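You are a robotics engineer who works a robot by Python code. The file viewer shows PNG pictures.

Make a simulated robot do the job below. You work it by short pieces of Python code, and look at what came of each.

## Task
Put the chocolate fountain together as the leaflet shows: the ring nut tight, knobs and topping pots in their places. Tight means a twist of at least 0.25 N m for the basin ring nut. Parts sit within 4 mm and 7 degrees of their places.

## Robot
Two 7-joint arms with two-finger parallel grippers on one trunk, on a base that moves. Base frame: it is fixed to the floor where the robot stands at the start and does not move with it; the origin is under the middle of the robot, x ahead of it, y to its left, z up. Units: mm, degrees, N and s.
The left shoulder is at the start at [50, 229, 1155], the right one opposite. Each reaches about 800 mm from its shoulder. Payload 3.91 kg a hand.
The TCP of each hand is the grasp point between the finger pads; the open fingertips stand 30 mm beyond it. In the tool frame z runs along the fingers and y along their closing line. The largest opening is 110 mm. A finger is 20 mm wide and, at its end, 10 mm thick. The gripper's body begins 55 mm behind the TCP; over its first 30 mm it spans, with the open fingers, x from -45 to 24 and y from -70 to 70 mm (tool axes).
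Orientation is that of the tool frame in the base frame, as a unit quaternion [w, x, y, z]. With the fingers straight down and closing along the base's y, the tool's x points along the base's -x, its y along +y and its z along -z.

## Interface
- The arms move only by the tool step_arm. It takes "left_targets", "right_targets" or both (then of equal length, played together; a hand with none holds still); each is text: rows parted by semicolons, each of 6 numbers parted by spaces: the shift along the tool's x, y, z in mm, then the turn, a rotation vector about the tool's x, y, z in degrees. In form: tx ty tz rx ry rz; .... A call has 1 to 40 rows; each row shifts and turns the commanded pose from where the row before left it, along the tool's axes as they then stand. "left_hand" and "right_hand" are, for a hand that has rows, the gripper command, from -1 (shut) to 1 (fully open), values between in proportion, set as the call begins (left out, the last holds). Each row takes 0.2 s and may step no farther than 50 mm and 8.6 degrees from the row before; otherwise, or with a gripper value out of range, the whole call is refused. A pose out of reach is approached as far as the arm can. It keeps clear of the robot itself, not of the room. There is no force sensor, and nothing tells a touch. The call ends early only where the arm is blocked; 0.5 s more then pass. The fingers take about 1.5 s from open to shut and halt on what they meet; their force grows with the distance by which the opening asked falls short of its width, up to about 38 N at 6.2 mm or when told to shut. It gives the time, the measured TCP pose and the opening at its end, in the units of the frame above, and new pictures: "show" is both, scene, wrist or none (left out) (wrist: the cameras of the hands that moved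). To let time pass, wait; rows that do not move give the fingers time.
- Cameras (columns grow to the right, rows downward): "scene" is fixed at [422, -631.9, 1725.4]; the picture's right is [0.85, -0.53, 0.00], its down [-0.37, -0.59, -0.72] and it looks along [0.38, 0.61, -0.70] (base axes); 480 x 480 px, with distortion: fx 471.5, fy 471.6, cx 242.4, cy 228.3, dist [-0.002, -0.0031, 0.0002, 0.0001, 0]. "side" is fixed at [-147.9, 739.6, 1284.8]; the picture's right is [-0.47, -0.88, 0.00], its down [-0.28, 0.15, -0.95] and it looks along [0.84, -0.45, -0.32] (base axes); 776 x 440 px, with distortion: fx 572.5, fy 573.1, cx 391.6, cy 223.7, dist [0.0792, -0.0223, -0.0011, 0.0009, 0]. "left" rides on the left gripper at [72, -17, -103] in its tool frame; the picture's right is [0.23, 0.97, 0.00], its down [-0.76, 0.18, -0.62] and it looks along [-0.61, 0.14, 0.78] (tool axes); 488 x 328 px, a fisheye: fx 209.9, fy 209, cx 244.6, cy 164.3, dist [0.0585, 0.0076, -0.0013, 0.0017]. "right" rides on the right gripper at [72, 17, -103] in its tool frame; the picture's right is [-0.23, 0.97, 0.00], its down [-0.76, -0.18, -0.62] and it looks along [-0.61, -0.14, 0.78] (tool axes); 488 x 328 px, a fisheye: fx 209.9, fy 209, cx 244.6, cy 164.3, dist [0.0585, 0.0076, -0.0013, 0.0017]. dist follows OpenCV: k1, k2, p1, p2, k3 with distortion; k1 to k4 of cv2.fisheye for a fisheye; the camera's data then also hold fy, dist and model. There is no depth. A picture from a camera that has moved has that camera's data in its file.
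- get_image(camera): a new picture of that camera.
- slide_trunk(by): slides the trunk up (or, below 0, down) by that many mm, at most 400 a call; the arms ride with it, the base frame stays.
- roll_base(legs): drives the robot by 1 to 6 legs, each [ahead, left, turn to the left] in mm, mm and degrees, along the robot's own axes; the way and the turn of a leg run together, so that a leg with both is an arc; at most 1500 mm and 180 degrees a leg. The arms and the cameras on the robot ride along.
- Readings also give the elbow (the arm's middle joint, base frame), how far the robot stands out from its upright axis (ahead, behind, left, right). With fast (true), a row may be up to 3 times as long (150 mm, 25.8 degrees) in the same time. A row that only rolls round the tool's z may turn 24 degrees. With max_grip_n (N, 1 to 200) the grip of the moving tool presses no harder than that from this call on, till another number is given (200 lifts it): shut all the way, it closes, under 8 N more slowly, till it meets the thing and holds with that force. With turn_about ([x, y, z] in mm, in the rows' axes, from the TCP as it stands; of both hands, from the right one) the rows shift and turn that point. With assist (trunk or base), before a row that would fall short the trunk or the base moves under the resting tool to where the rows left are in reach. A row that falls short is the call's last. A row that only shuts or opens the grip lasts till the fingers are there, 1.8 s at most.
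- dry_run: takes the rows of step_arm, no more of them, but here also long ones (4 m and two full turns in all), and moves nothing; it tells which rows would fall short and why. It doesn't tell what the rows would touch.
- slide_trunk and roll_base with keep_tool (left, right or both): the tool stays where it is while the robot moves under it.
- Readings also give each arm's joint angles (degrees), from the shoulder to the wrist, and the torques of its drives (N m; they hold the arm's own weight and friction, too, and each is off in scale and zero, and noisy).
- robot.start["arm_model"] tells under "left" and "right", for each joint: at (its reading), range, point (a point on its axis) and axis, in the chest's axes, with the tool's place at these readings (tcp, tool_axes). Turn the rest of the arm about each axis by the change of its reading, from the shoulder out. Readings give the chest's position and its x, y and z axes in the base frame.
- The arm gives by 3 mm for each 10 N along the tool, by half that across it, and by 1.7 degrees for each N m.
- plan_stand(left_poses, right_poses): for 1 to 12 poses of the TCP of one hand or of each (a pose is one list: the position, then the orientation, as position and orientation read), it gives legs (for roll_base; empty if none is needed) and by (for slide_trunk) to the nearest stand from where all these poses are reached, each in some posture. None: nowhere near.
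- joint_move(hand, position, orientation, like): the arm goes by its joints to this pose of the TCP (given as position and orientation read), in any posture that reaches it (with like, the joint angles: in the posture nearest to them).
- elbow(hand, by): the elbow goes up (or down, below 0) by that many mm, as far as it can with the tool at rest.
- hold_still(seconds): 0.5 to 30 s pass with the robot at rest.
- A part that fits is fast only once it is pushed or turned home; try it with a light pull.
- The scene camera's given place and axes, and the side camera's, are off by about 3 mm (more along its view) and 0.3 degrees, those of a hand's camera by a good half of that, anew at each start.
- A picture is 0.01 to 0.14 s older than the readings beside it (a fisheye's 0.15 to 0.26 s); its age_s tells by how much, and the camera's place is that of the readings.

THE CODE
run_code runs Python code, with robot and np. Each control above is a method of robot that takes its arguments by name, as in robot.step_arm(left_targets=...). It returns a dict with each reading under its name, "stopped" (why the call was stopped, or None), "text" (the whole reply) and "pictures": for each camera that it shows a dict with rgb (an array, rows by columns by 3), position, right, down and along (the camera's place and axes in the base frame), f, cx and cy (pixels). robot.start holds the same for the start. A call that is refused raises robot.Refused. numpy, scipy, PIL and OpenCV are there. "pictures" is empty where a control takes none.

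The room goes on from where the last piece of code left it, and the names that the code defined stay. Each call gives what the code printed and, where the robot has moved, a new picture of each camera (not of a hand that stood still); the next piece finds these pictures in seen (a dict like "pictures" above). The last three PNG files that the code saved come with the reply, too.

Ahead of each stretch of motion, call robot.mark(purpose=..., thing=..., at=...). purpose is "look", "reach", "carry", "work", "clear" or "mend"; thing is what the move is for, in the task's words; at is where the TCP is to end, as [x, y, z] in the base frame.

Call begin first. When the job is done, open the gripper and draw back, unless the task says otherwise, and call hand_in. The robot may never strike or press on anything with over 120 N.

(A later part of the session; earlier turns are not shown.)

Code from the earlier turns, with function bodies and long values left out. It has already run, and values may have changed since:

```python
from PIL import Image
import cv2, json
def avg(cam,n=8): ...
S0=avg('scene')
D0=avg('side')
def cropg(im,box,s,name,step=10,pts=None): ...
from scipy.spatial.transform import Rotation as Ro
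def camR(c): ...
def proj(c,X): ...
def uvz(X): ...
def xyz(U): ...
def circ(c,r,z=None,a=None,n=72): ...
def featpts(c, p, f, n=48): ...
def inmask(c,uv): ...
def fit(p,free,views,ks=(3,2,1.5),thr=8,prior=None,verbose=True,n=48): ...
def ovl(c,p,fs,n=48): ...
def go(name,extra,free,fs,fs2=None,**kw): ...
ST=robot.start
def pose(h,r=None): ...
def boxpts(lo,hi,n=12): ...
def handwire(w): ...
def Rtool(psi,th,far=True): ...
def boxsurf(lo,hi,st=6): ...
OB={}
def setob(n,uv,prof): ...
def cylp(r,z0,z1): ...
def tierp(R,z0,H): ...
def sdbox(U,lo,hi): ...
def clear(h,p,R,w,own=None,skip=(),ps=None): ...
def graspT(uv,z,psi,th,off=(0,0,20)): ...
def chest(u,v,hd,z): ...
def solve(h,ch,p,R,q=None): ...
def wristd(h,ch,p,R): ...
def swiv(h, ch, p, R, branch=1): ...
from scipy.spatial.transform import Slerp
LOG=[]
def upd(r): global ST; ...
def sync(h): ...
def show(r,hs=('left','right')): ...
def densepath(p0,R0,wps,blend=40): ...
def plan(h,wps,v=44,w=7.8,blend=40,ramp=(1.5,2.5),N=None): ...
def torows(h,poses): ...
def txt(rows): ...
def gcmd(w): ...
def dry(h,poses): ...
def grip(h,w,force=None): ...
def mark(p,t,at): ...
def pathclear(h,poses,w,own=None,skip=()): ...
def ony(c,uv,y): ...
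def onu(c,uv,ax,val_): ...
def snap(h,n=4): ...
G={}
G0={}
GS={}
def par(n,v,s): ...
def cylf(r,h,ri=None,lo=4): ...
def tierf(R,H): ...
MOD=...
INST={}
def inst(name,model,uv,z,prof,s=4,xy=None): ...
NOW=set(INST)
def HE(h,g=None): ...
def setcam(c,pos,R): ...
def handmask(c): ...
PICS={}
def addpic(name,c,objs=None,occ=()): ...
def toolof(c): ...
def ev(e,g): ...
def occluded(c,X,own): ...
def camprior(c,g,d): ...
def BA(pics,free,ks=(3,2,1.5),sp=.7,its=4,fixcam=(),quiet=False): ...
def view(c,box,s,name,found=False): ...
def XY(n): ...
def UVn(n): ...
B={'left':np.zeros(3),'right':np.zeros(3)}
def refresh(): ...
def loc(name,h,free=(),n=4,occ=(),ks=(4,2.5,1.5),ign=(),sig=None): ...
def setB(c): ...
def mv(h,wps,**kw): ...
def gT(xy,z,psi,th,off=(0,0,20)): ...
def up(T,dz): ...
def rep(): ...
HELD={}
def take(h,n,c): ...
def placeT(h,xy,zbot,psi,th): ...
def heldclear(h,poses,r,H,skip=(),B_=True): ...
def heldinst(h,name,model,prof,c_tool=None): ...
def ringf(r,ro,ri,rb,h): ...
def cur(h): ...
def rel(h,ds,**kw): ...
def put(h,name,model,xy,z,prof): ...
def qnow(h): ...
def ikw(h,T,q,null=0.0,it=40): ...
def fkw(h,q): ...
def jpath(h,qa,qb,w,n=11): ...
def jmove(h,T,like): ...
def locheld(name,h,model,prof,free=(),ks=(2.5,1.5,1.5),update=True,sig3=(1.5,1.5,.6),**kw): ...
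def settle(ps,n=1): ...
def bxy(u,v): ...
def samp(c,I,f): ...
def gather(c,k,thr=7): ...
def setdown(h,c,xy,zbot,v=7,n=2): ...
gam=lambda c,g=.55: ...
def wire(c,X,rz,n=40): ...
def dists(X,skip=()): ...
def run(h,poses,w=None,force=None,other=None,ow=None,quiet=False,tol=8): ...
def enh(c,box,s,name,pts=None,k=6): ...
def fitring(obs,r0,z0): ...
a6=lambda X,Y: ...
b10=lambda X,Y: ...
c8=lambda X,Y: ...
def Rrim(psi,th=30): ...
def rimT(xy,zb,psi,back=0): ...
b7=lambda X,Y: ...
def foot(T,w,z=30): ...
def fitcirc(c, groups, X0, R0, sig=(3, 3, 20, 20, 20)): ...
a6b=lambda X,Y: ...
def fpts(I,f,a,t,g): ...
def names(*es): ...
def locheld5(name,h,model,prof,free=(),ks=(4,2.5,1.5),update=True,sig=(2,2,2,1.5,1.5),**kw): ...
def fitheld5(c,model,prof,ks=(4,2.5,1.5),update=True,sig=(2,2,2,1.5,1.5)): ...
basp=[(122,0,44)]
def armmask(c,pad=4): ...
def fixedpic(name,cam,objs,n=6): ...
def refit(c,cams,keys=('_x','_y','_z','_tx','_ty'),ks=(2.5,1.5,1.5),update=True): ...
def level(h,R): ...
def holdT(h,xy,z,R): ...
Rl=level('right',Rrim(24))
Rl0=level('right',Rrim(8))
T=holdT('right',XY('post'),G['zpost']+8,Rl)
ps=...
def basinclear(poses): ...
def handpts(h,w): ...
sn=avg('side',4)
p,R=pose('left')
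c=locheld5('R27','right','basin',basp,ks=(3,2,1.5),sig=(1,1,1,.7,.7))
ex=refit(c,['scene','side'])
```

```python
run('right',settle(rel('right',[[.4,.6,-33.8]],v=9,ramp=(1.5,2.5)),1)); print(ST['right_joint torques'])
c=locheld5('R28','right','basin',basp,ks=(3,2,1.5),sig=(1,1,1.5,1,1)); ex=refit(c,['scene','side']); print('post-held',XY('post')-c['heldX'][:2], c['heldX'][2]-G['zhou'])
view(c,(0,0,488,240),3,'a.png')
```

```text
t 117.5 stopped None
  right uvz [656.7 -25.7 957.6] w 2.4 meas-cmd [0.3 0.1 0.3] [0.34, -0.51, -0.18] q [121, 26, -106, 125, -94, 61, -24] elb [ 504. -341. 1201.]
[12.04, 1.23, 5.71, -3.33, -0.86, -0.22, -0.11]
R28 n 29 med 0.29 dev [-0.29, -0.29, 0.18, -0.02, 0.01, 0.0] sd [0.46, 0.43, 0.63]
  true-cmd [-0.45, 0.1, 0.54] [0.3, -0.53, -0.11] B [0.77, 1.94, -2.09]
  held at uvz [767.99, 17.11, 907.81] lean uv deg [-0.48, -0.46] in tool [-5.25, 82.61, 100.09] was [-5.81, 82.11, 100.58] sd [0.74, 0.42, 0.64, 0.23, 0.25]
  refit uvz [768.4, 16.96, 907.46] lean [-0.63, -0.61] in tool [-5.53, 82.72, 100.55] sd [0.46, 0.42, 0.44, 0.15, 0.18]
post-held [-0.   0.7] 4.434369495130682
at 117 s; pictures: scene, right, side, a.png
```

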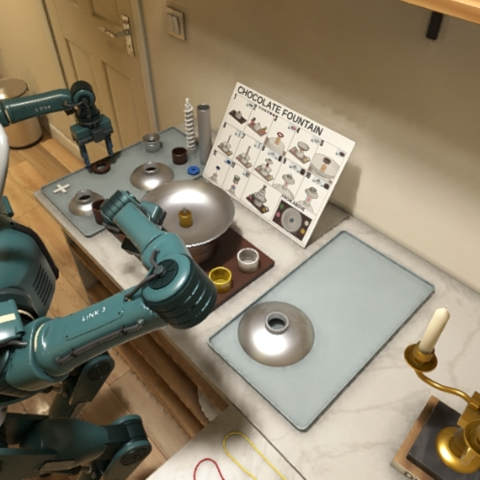

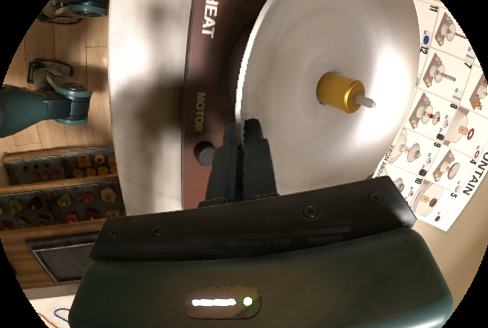

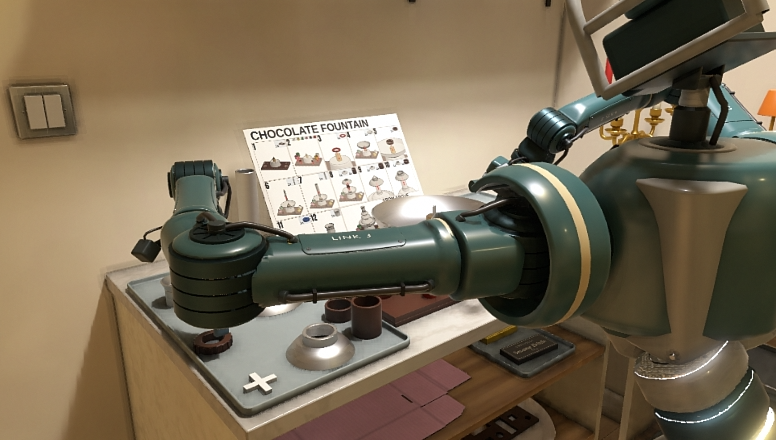

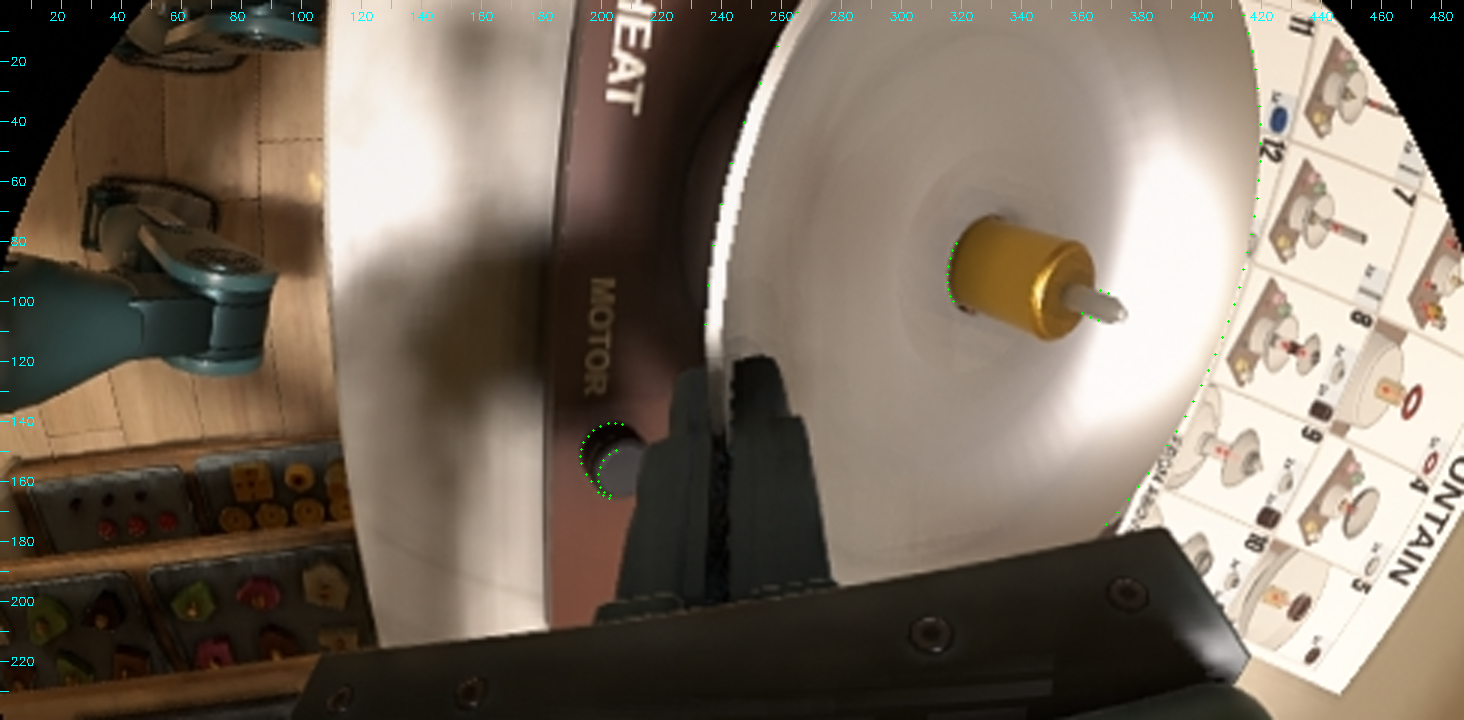

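```python
B['right']=np.array([0,.6,-.6])
mark('clear','basin',cur('right')[0]-50*cur('right')[1][:,2])
grip('right',20)
par('basinP_z',906,1.5); put('right','basinP','basin',XY('post'),'basinP_z',[(76,0,3)])
OB['basinP']=(XY('post'),[(76,906,909),(92,914,924),(107,923,935),(122,935,950)])
c=loc('R29','right',free=['basinP_x','basinP_y','basinP_z']); print('basin',XY('basinP')-XY('post'),G['basinP_z']); view(c,(0,0,488,240),3,'a.png')
OFFT=(-11.15,0,28.36)
def tierT(n,psi,xy=None,zb=None,th=55): return gT(XY(n) if xy is None else xy,(G['ZT'] if zb is None else zb)+G['H'+n[4]]-G['hc']+2,psi,th,OFFT)
Tt=tierT('tierL',12); c0=cur('right')
ps1=mv('right',[(c0[0]-52*c0[1][:,2],c0[1]),(xyz([640,-190,1000]),Slerp([0,1],Ro.from_matrix([c0[1],Tt[1]]))(.45).as_matrix()),up(Tt,60)],blend=[15,70],w=8.3)
pc=pathclear('right',ps1[2:],30);dr=dry('right',ps1+mv('right',[Tt])[-1:]);print(len(ps1),pc,dr,clear('right',*Tt,64,own='tierL'))
print([clear('right',p,R,20) for p,R in ps1[:6]])
q=qnow('right')
for p,R in ps1[::3]+ps1[-1:]+[Tt]:
    q,e,er=ikw('right',(p,R),q,null=.0); print(np.degrees(q).round(),round(e,1),uvz(fkw('right',q)[2][3]).round())
```

```text
t 118.0 stopped None
  right uvz [658.6 -25.9 956.6] w 20.4 meas-cmd [ 2.2  0.3 -0.7] [0.28, 0.15, -0.06] q [121, 26, -106, 124, -93, 61, -25] elb [ 507. -342. 1200.]
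R29 n 148 med 0.27 dev [-0.06, -0.37, -0.59, -0.04, 0.05, -0.01] sd [0.49, 0.36, 0.4]
  true-cmd [1.69, 0.88, -1.14] [0.21, 0.13, -0.06] B [0.0, 0.6, -0.6]
basin [-2.  -0.6] 908.5167228418175
16 (34.9, 'fin-basinP', 0) every row is in reach (46.05918136694628, 'fin-rim')
[(-2.51988695880425, 'fin-basinP'), (28.062893231337917, 'fin-basinP'), (33.601204806978814, 'fin-basinP'), (40.02961264195366, 'fin-basinP'), (51.827179065809005, 'fin-basinP'), (67.5992680421223, 'fin-basinP')]
[ 123.   27. -104.  125.  -90.   63.  -26.] 0.0 [ 497. -345. 1204.]
[ 126.   45. -103.  132.  -87.   62.  -20.] 0.0 [ 433. -412. 1188.]
[ 124.   65. -106.  135.  -92.   58.  -13.] 0.0 [ 357. -466. 1133.]
[ 120.   75. -109.  132.  -98.   50.   -1.] 0.0 [ 313. -481. 1095.]
[ 114.   78. -112.  124. -107.   39.   17.] 0.0 [ 303. -483. 1079.]
[ 110.   78. -113.  119. -113.   34.   31.] 0.0 [ 307. -483. 1074.]
[ 110.   78. -113.  119. -113.   34.   31.] 0.0 [ 307. -483. 1074.]
[ 102.   76. -116.  117. -129.   26.   42.] 0.0 [ 317. -483. 1063.]
at 118 s; pictures: scene, right, side, a.png
```

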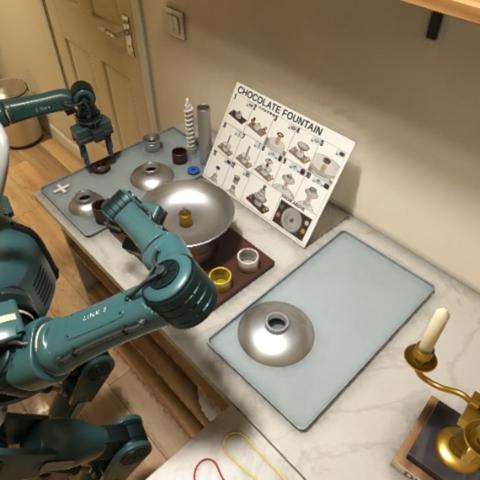

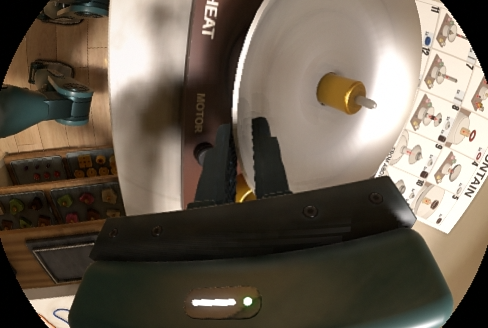

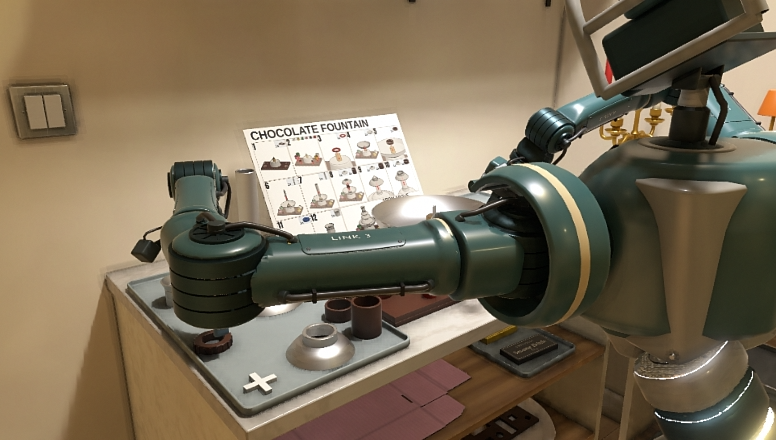

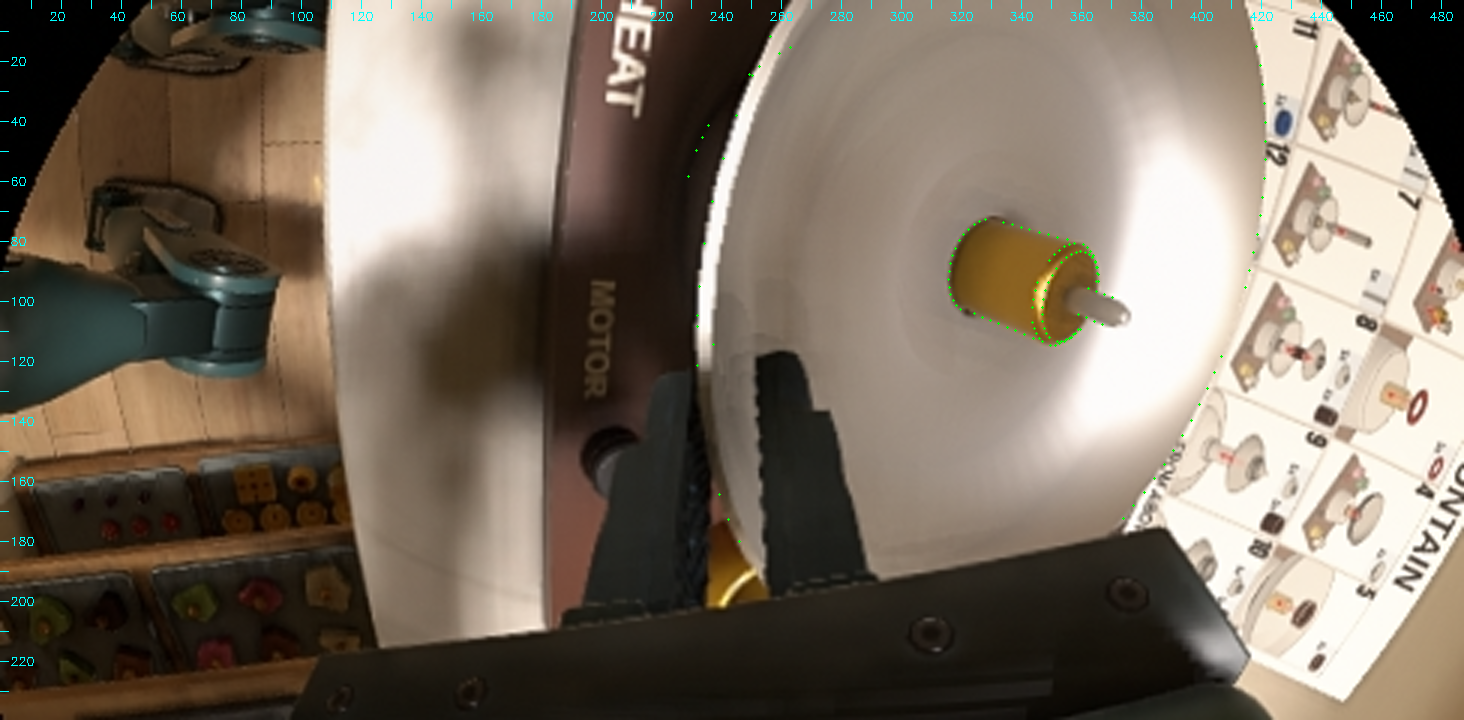

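```python
run('right',settle(ps1[:3],0),quiet=True) if False else None
run('right',settle(ps1),w=24)
par('basinP_tx',0,1.5);par('basinP_ty',0,1.5); INST['basinP'].update(tx='basinP_tx',ty='basinP_ty')
e1=fixedpic('S1','scene',set(NOW));e2=fixedpic('D1','side',set(NOW))
kk=['basinP'+a for a in('_x','_y','_z','_tx','_ty')]; sd=BA(['S1','D1','R29'],kk,ks=(3,2,1.5),fixcam=['S1','D1']); print(XY('basinP')-XY('post'),[round(G[k],2) for k in kk[2:]],sd)
view(e1,(120,160,280,300),7,'a.png');view(e2,(340,170,500,270),8,'b.png')
c=loc('R30','right',free=['tierL_x','tierL_y']); view(c,(0,0,488,240),3,'c.png')
```

```text
t 121.8 stopped None
  right uvz [ 733.2 -325.4  938.6] w 24.5 meas-cmd [ 2.1  0.4 -0.8] [0.05, -0.06, -0.14] q [110, 77, -114, 118, -114, 33, 32] elb [ 311. -483. 1078.]
S1 n 559 med 0.25 dev [-2.41, -0.14, -0.46, -0.0, -0.06, -0.16] sd [0.0, 0.0, 0.0]
D1 n 101 med 0.25 dev [3.12, 2.9, -2.01, -0.15, 0.08, -0.08] sd [0.0, 0.0, 0.0]
R29 n 132 med 0.32 dev [-0.37, -0.4, -0.37, 0.02, 0.02, -0.01] sd [0.41, 0.36, 0.38]
[0.7 0.2] [np.float64(906.22), np.float64(0.68), np.float64(-1.0)] {'basinP_x': np.float64(0.4403047215962296), 'basinP_y': np.float64(0.5062550063992205), 'basinP_z': np.float64(0.4709438843449652), 'basinP_tx': np.float64(0.15550340516713854), 'basinP_ty': np.float64(0.20249505800817547)}
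R30 n 378 med 0.23 dev [-0.81, -0.98, -0.76, -0.04, 0.04, 0.07] sd [0.42, 0.39, 0.32]
  true-cmd [0.91, -0.49, -0.97] [0.07, -0.01, -0.13] B [0.0, 0.6, -0.6]
at 122 s; pictures: scene, right, side, a.png, b.png, c.png
```

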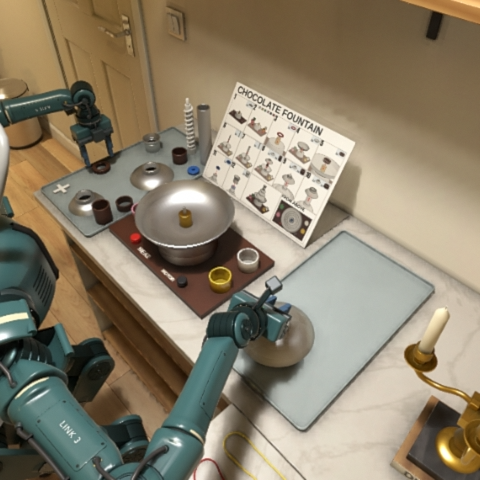

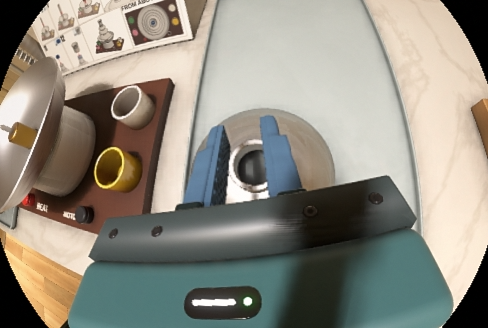

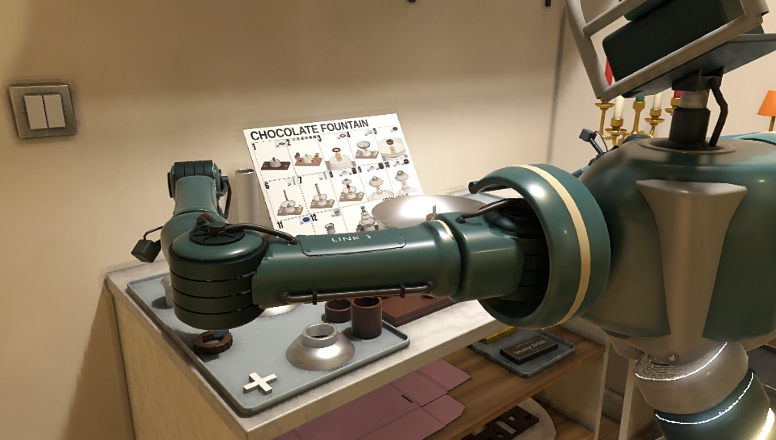

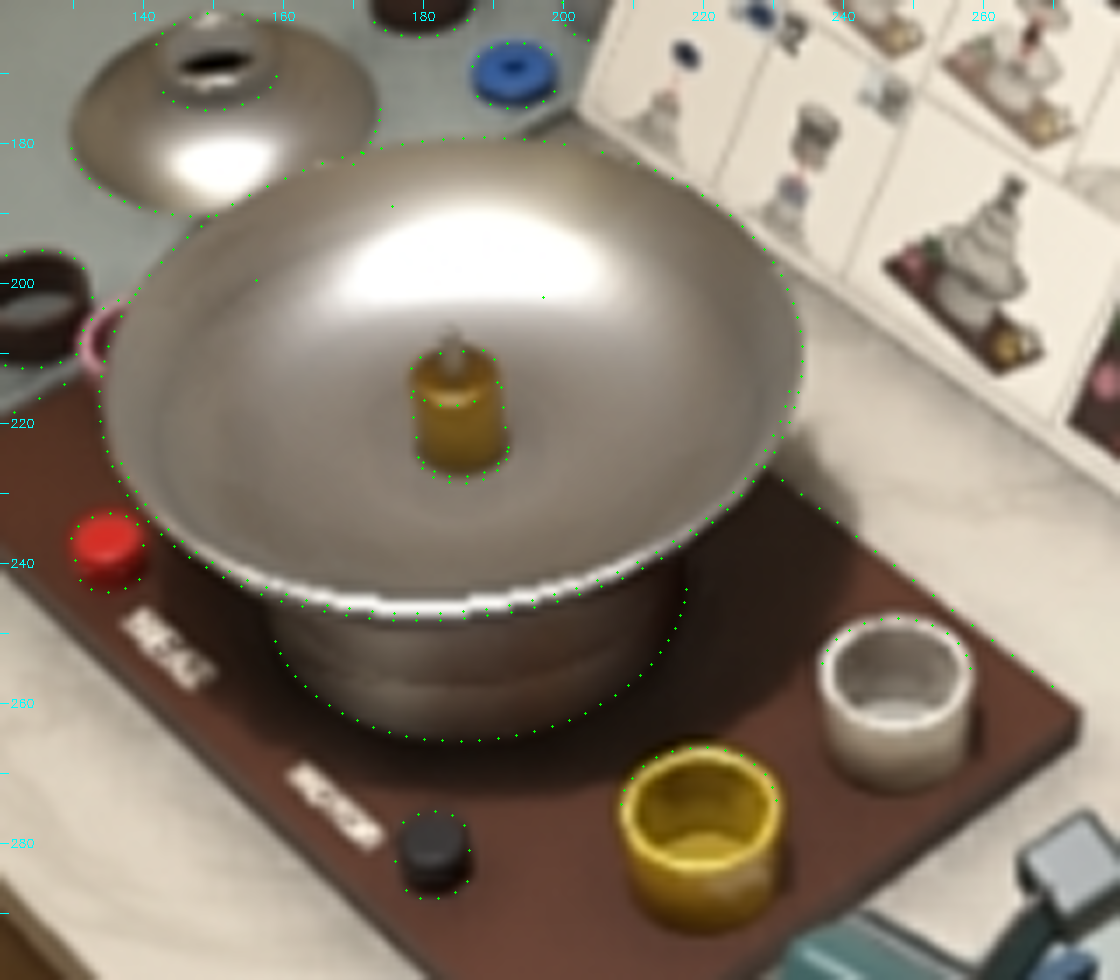

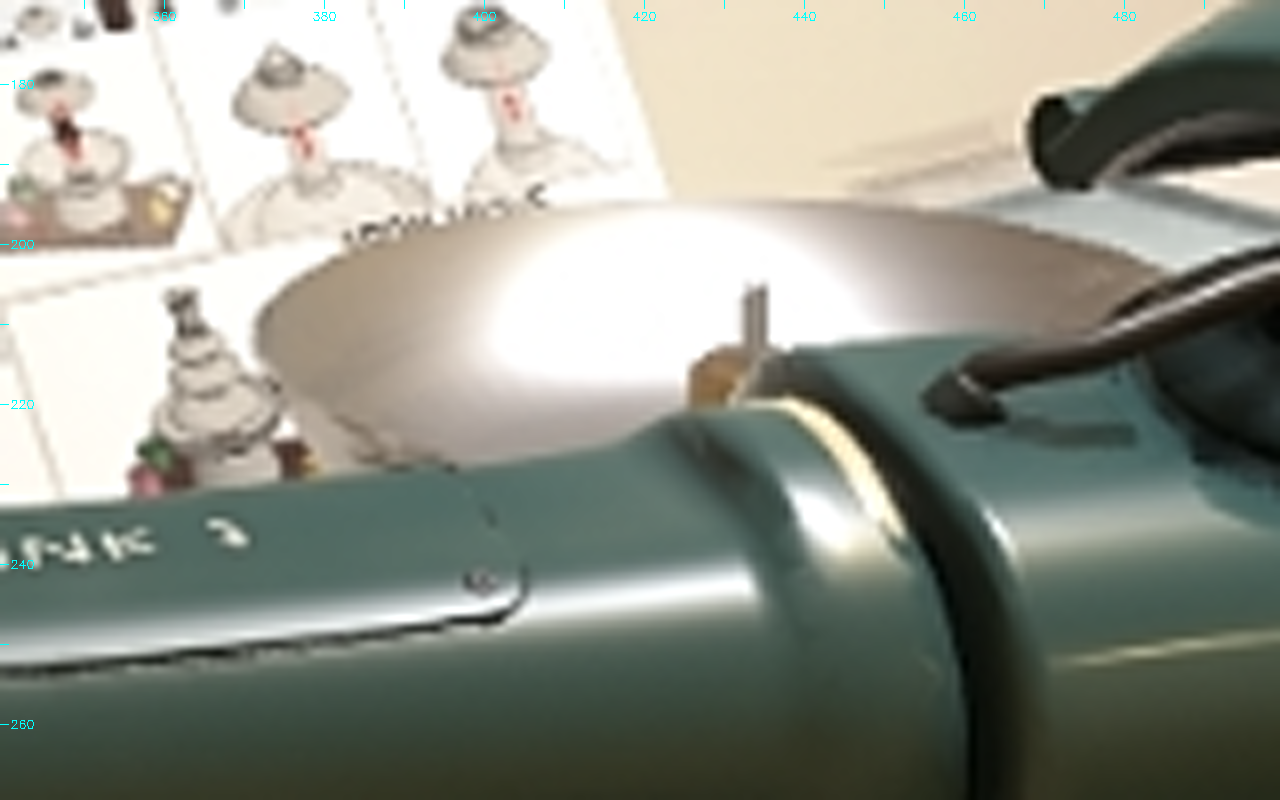

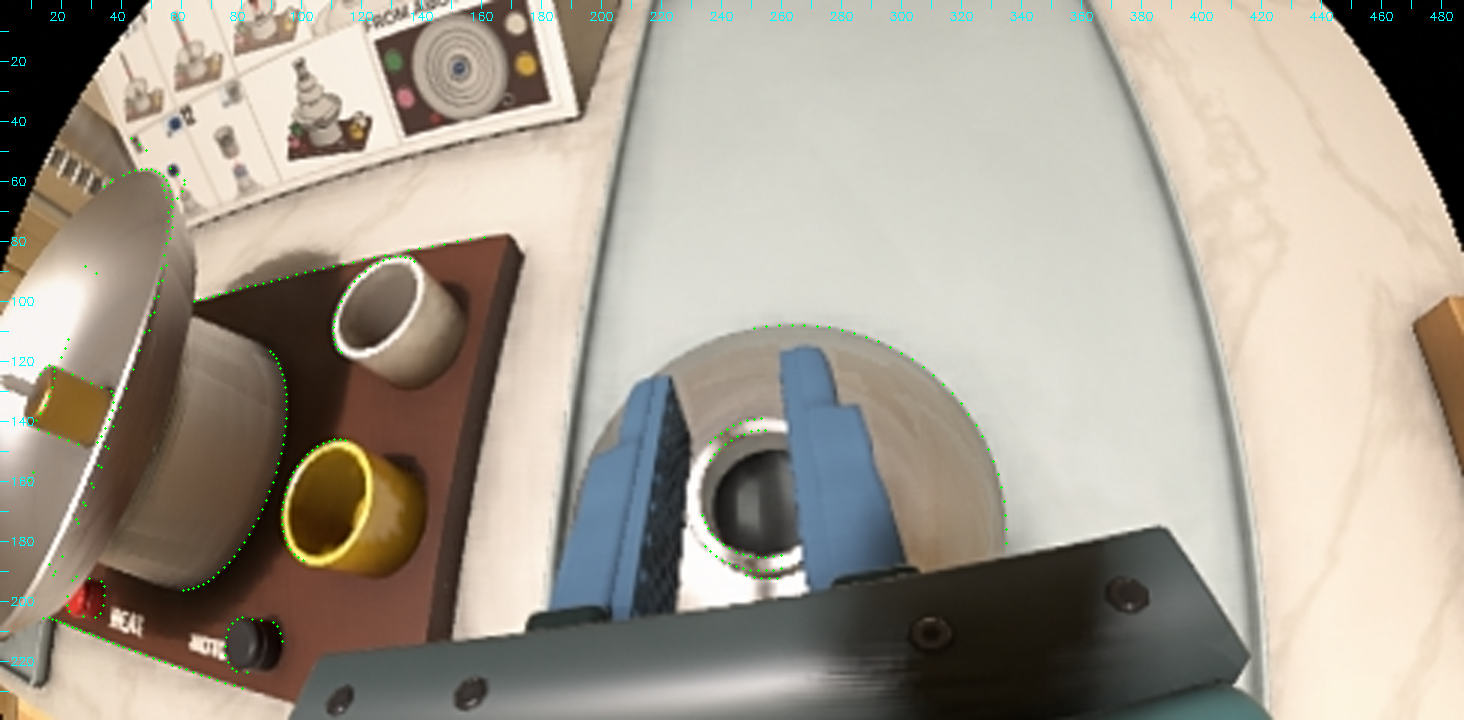

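```python
AXIS={'post','shaft'}
INST['basinP']['prof']=[(76,0,8),(100,8,20),(120,20,42)]; NOW.discard('gasketP')
def occluded(c,X,own):
    cp=c['position']; D=cp-X; bad=np.zeros(len(X),bool); A=(D[:,:2]**2).sum(1)+1e-9
    onax=own in AXIS or (own[0]=='H' and np.linalg.norm(XY(own)-XY('post'))<30)
    L=[(ev(INST[n]['x'],G),ev(INST[n]['y'],G),r,ev(INST[n]['z'],G)+a,ev(INST[n]['z'],G)+b) for n in c['objs'] if n!=own and not(onax and n in('hous','post','basinP')) for r,a,b in INST[n]['prof']]+c['occ']
    for x,y,r,za,zb in L:
        dz=np.where(np.abs(D[:,2])<1e-3,1e-3,D[:,2])
        t0=np.clip((za-X[:,2])/dz,0.01,1);t1=np.clip((zb+1.5-X[:,2])/dz,0.01,1); lo=np.minimum(t0,t1);hi=np.maximum(t0,t1)
        O=X[:,:2]-[x,y]; t=np.clip(-(O*D[:,:2]).sum(1)/A,lo,hi)
        bad|=(hi>lo)&(np.linalg.norm(O+D[:,:2]*t[:,None],axis=1)<r+2.5)
    if onax and 'basinP' in c['objs']:
        t=(952-X[:,2])/np.maximum(D[:,2],1e-3); bad|=(t>0)&(np.linalg.norm(X[:,:2]+D[:,:2]*t[:,None]-XY('post'),axis=1)>116)
    return bad
A_,B_,C_=xyz([1134,224.7,1084.5]),xyz([1133,-193,1084.5]),xyz([985,222.5,826.5])
def rect(c,W=1500,H=1080):
    s,t=np.meshgrid(np.linspace(0,1,W),np.linspace(0,1,H)); X=A_+s[...,None]*(B_-A_)+t[...,None]*(C_-A_); uv=proj(c,X).astype(np.float32)
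    return cv2.remap(c['rgb'],uv[...,0],uv[...,1],cv2.INTER_CUBIC)
Image.fromarray(rect(PICS['R26'])).save('a.png');Image.fromarray(rect(PICS['R29'])).save('b.png')
```

```text
at 122 s; pictures: a.png, b.png
```

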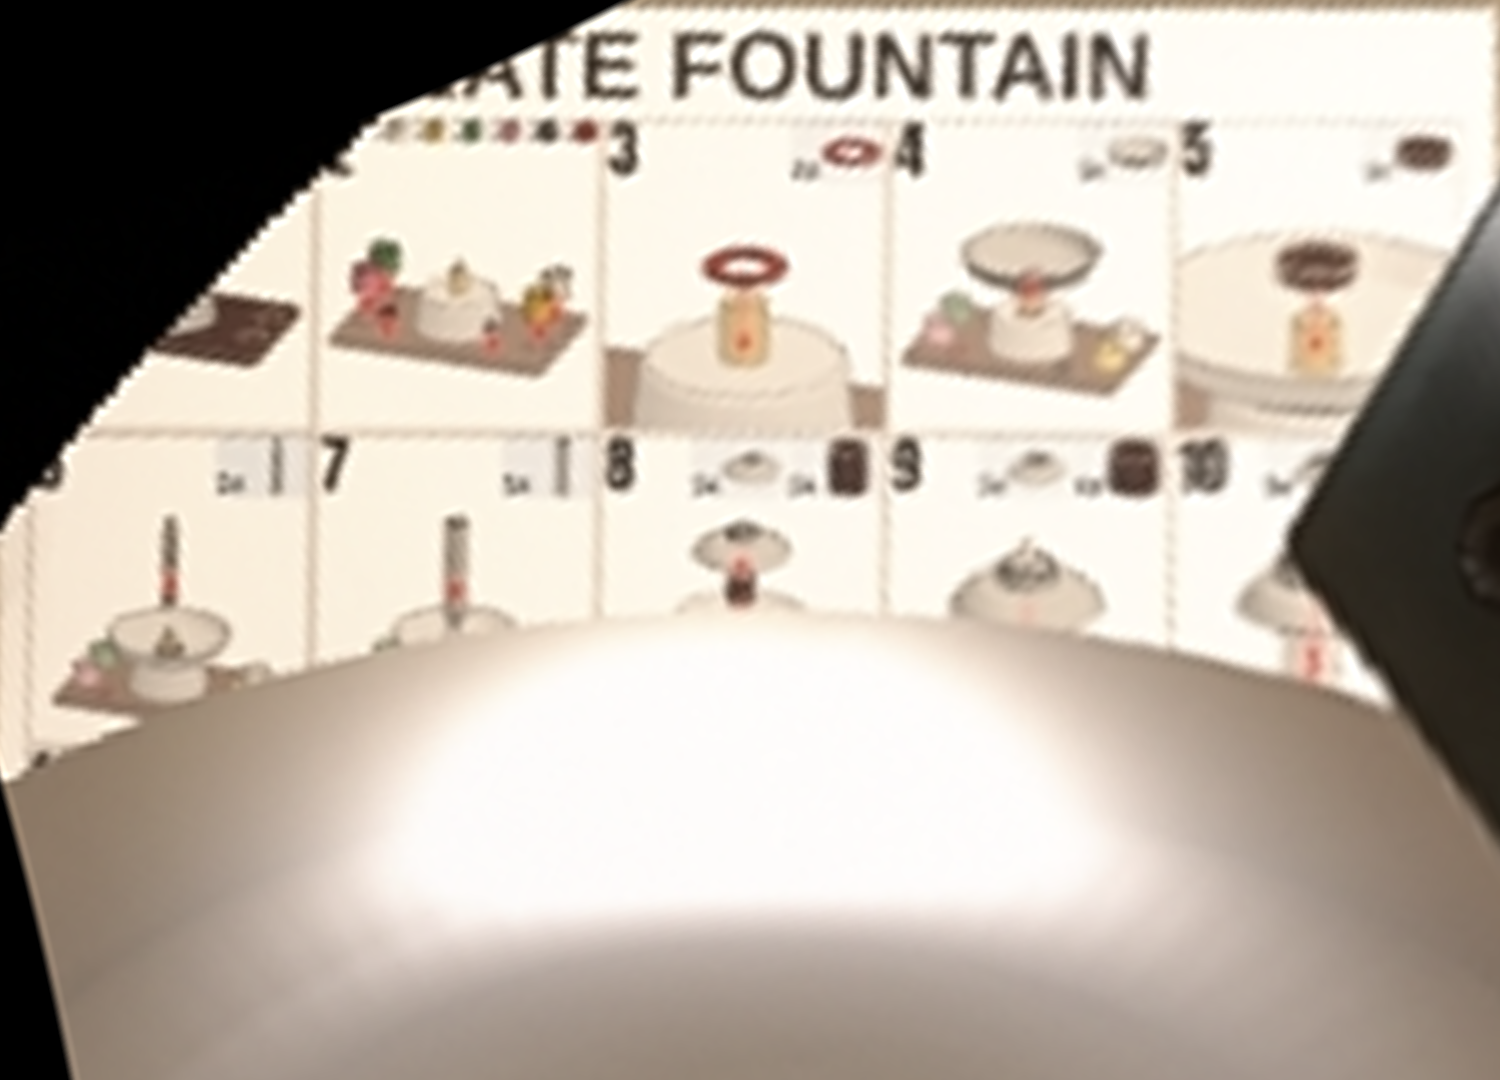

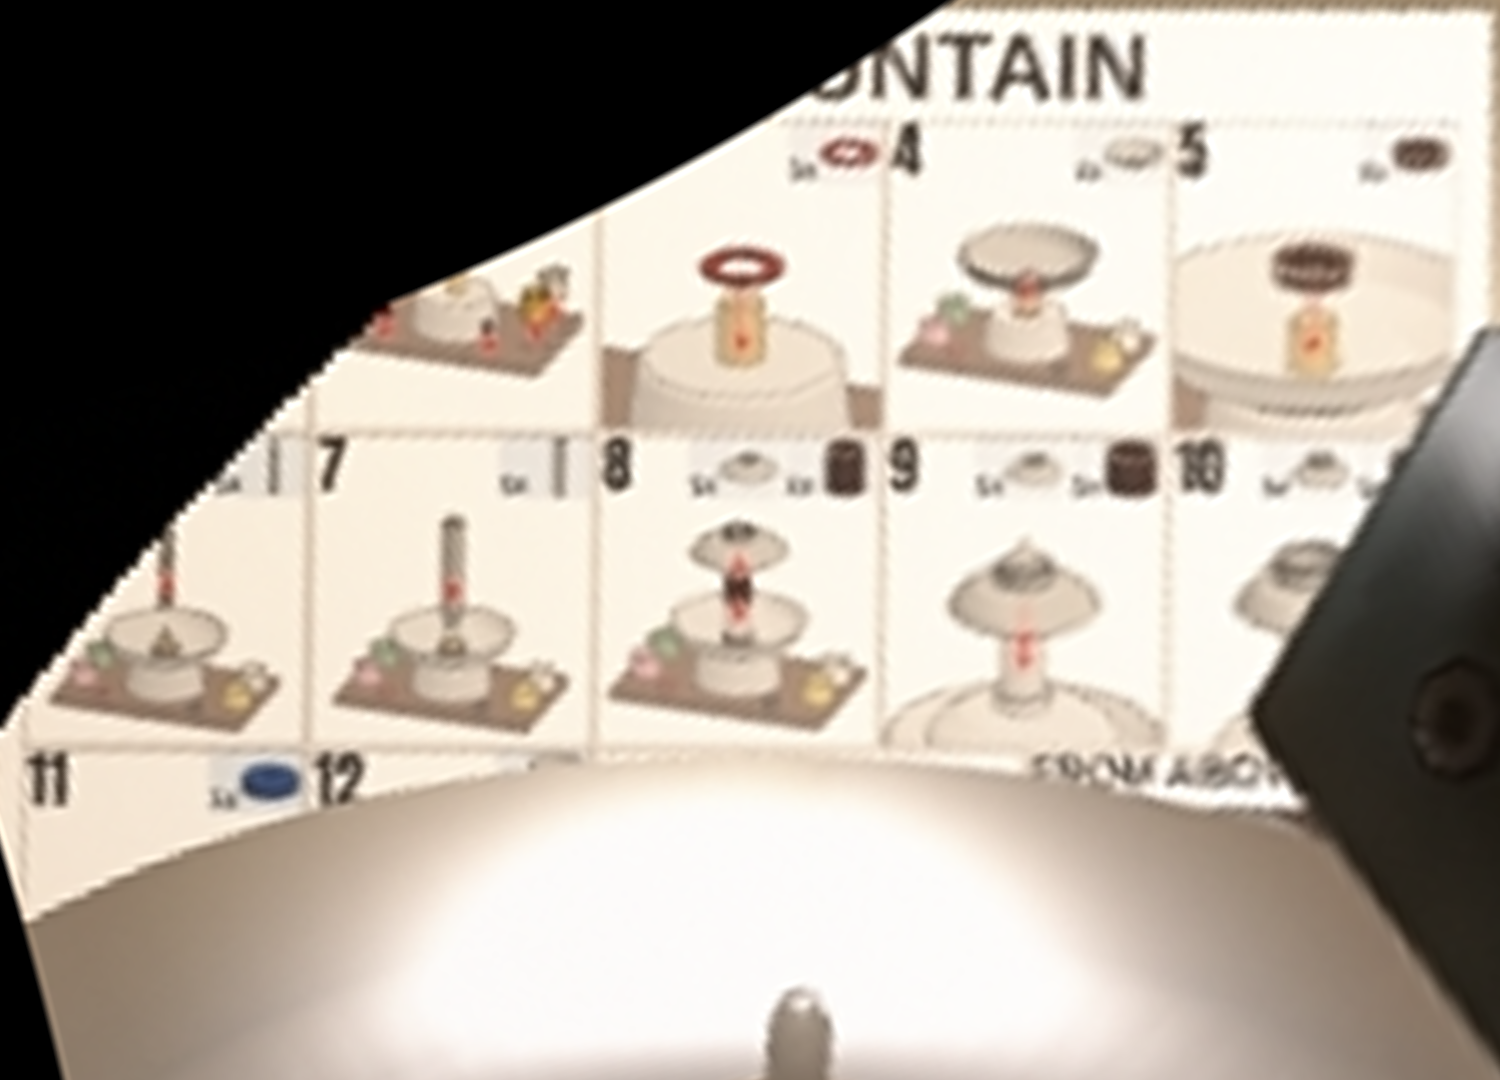

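```python
import inspect
for k in ['nut','tube','spL','tierL','blue','crown','post','shaft','basin']: print(k,MOD[k])
for k in ['nut','auger','tube','post','shaft','basinP','hous']: print(k,INST.get(k))
print({k:round(float(v),2) for k,v in G.items() if not k.startswith('HL') and not k.startswith('HR') and not k.endswith('_x') and not k.endswith('_y')})
c=loc('L24','left',free=['nut_x','nut_y'])
view(c,(120,60,400,328),3,'a.png')
Image.fromarray(avg('scene',4)['rgb']).resize((960,960),Image.BICUBIC).save('b.png')
```

```text
nut [('far', 'rn', 'hn'), ('near', 'rn', '0'), ('in', 'rni', 'hn')]
tube [('far', 'rt', 'ht'), ('near', 'rt', '0'), ('sil', 'rt', '4', 'ht-4')]
spL [('far', 'rso', 'hL'), ('in', 'rso', 'hL'), ('in', 'rsi', 'hL'), ('near', 'rsb', '0'), ('sil', 'rs', '4', 'hL-4')]
tierL [('far', 'rco', 'HL'), ('in', 'rco', 'HL'), ('in', 'rci', 'HL'), ('near', 'rcb', 'HL-hc'), ('rim', 'RL', '0')]
blue [('far', 'rb', 'hb'), ('near', 'rb', '0')]
crown [('far', 'Rcr', 'hcr'), ('near', 'rcr', '0'), ('sil', 'rcr', '3', '18')]
post [('far', 'rpost', 'zpost-2'), ('sil', 'rpost', 'zhou+8', 'zpost-5'), ('in', 'rpt', 'zpost'), ('near', 'rpost', 'zpost-2')]
shaft [('sil', 'rsh', 'zpost+3', 'zsh-5')]
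basin [('all', 'Rbas', 'hbas'), ('near', 'rbh', 'tb'), ('far', 'rbh', '0'), ('near', 'Rbi', 'hbas')]
nut {'m': 'nut', 'x': 'nut_x', 'y': 'nut_y', 'z': 'ZT', 'prof': [(27.5, 0, 13)]}
auger {'m': None, 'x': 'auger_x', 'y': 'auger_y', 'z': 'ZT', 'prof': [(15, 0, 196)]}
tube {'m': 'tube', 'x': 'tube_x', 'y': 'tube_y', 'z': 'ZT', 'prof': [(19.5, 0, 197)]}
post {'m': 'post', 'x': 'post_x', 'y': 'post_y', 'z': '0', 'prof': [(15, 905, 945)]}
shaft {'m': 'shaft', 'x': 'post_x', 'y': 'post_y', 'z': '0', 'prof': [(4, 945, 965)]}
basinP {'m': 'basin', 'x': 'basinP_x', 'y': 'basinP_y', 'z': 'basinP_z', 'prof': [(76, 0, 8), (100, 8, 20), (120, 20, 42)], 'tx': 'basinP_tx', 'ty': 'basinP_ty'}
hous {'m': 'hous', 'x': 'post_x', 'y': 'post_y', 'z': '0', 'prof': [(67, 880, 905), (71, 840, 880)]}
{'ZT': 822.82, 'ZB': 837.62, 'rp': 25.72, 'rpi': 22.86, 'hp': 44.54, 'rs': 24.06, 'rsi': 20.66, 'rc': 25.5, 'rci': 21.11, 'hc': 14.24, 'rh': 26.76, 'rk': 12.7, 'hk': 15.81, 'rt': 20.04, 'ht': 195.03, 'rpost': 15.8, 'zpost': 945.07, 'zhou': 903.02, 'Rhou': 67.0, 'Rhou2': 77.76, 'rn': 27.38, 'rni': 16.0, 'hn': 12.1, 'rb': 18.87, 'hb': 8.03, 'rg': 27.93, 'rgi': 16.17, 'hg': 9.25, 'Rbas': 122.01, 'hbas': 43.66, 'rbh': 16.21, 'RL': 85.77, 'RM': 67.94, 'RS': 51.98, 'HM': 38.82, 'HS': 34.91, 'hL': 54.6, 'hM': 36.39, 'hS': 22.02, 'rcr': 24.14, 'Rcr': 28.28, 'hcr': 43.68, 'rpin': 2.55, 'zpin': 848.56, 'rsh': 4.08, 'zsh': 964.49, 'heleft0': 1.5, 'heleft3': 0.03, 'heleft1': -0.29, 'heleft4': 0.13, 'heleft2': -1.04, 'heleft5': -0.01, 'heright0': 1.1, 'heright3': 0.04, 'heright1': 0.69, 'heright4': -0.21, 'heright2': 2.72, 'heright5': 0.01, 'rpo': 26.04, 'rpb': 25.72, 'rso': 24.02, 'rsb': 24.32, 'rco': 25.27, 'rcb': 25.83, 'dh': 9.5, 'byaw': -0.26, 'hu0': -29.86, 'hu1': 59.93, 'hv': 162.02, 'pu': -95.88, 'pv': 97.97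, 'bu0': -119.75, 'bu1': 120.04, 'bv': 198.11, 'rkt': 10.74, 'hkt': 17.8, 'pinkP_z': 829.33, 'Rhou3': 66.01, 'greenP_z': 826.69, 'whiteP_z': 829.5, 'yellowP_z': 828.3, 'gasketP_z': 896.4, 'rpt': 13.8, 'tb': 2.6, 'Rbi': 118.93, 'basinP_z': 906.22, 'basinP_tx': 0.68, 'basinP_ty': -1.0}
L24 n 186 med 0.28 dev [-0.04, -0.16, 0.38, 0.05, -0.13, -0.1] sd [0.5, 0.36, 0.34]
  true-cmd [1.21, 0.23, 0.74] [-0.09, -0.01, -0.1] B [0.7, 0.3, 0.0]
at 122 s; pictures: a.png, b.png
```

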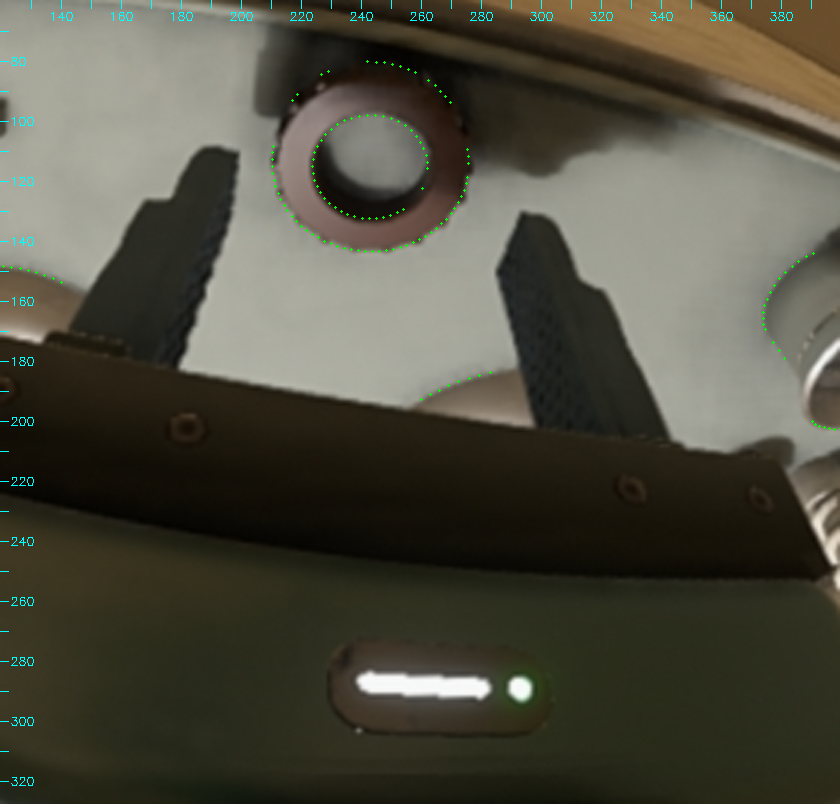

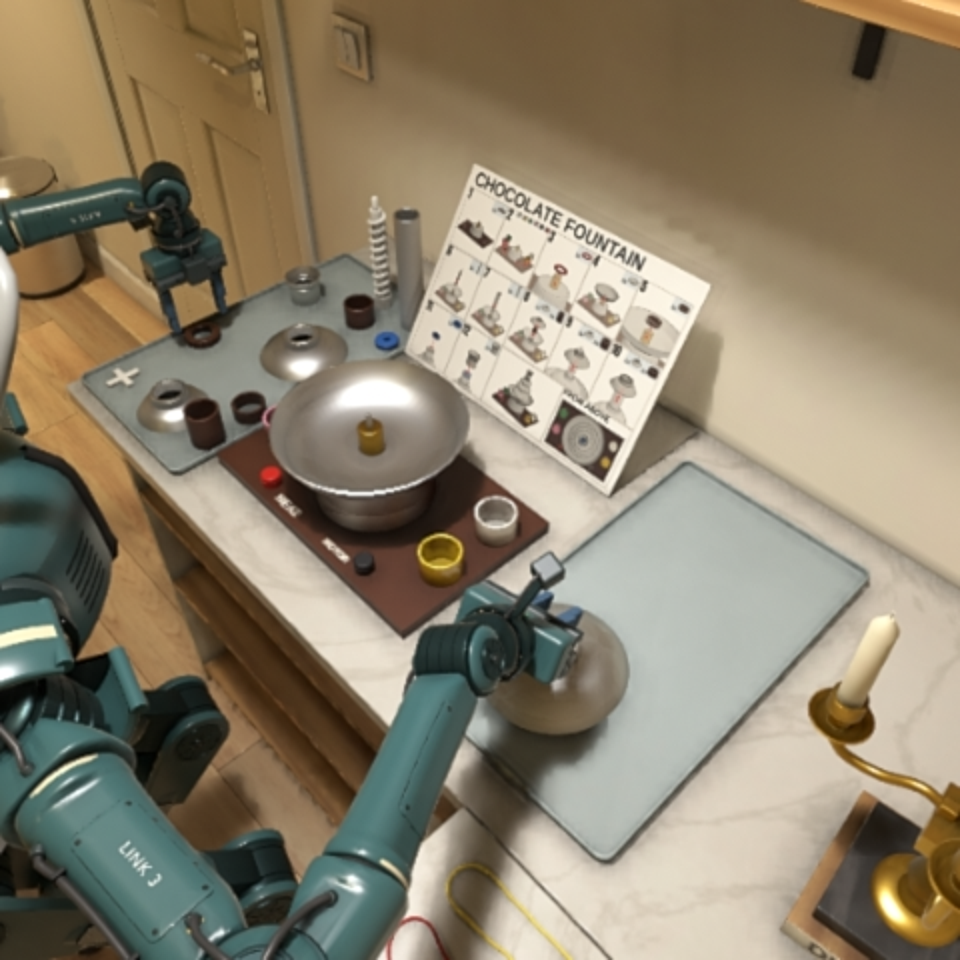

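```python
B['left']=(np.array([1.09,0.69,0.34])+np.array([1.21,0.23,0.74]))/2
Tn=gT(XY('nut'),G['ZT']+2.5,88,0,(0,0,30))
print(uvz(Tn[0]),uvz(cur('left')[0]))
ps=mv('left',[Tn],v=16,ramp=(1.5,2))
print(len(ps),pathclear('left',ps,68,own='nut'))
mark('reach','ring nut',Tn[0])
run('left',ps)
grip('left',0,force=200)
c=loc('L25','left',ign=['nut'])
take('left','nut',c)
c=locheld('L26','left','nut',[(27.5,0,13)])
view(c,(160,80,340,230),5,'a.png')
```

```text
[778.9 468.9 855.3] [780.4 469.3 890.9]
4 (16.8, 'fin-rim', 2)
t 123.1 stopped None
  left uvz [778.4 470.1 855.8] w 67.9 meas-cmd [0.4 1.6 1. ] [-0.01, 0.16, -0.06] q [94, 83, -97, 93, -90, 88, 110] elb [ 491.  561. 1061.]
t 124.1 stopped None
  left uvz [778.4 470.1 855.7] w 52.6 meas-cmd [0.4 1.6 0.9] [-0.01, 0.16, -0.06] q [94, 83, -97, 93, -90, 88, 110] elb [ 491.  561. 1061.]
L25 n 58 med 0.16 dev [-0.05, -0.42, -0.23, -0.0, 0.02, -0.03] sd [0.56, 0.45, 0.43]
  true-cmd [0.05, 1.04, 0.95] [-0.07, 0.12, -0.05] B [1.15, 0.46, 0.54]
held offset [-0.7  1.1 32.9]
L26 n 59 med 0.16 dev [-0.05, -0.41, -0.23, -0.0, 0.02, -0.03] sd [0.56, 0.45, 0.43]
  true-cmd [0.05, 1.05, 0.94] [-0.07, 0.12, -0.05] B [1.15, 0.46, 0.54]
  held at uvz [777.46, 469.53, 823.31] in tool [-0.11, -0.44, 32.42] was [-0.72, 1.07, 32.91]
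at 124 s; pictures: scene, left, side, a.png
```

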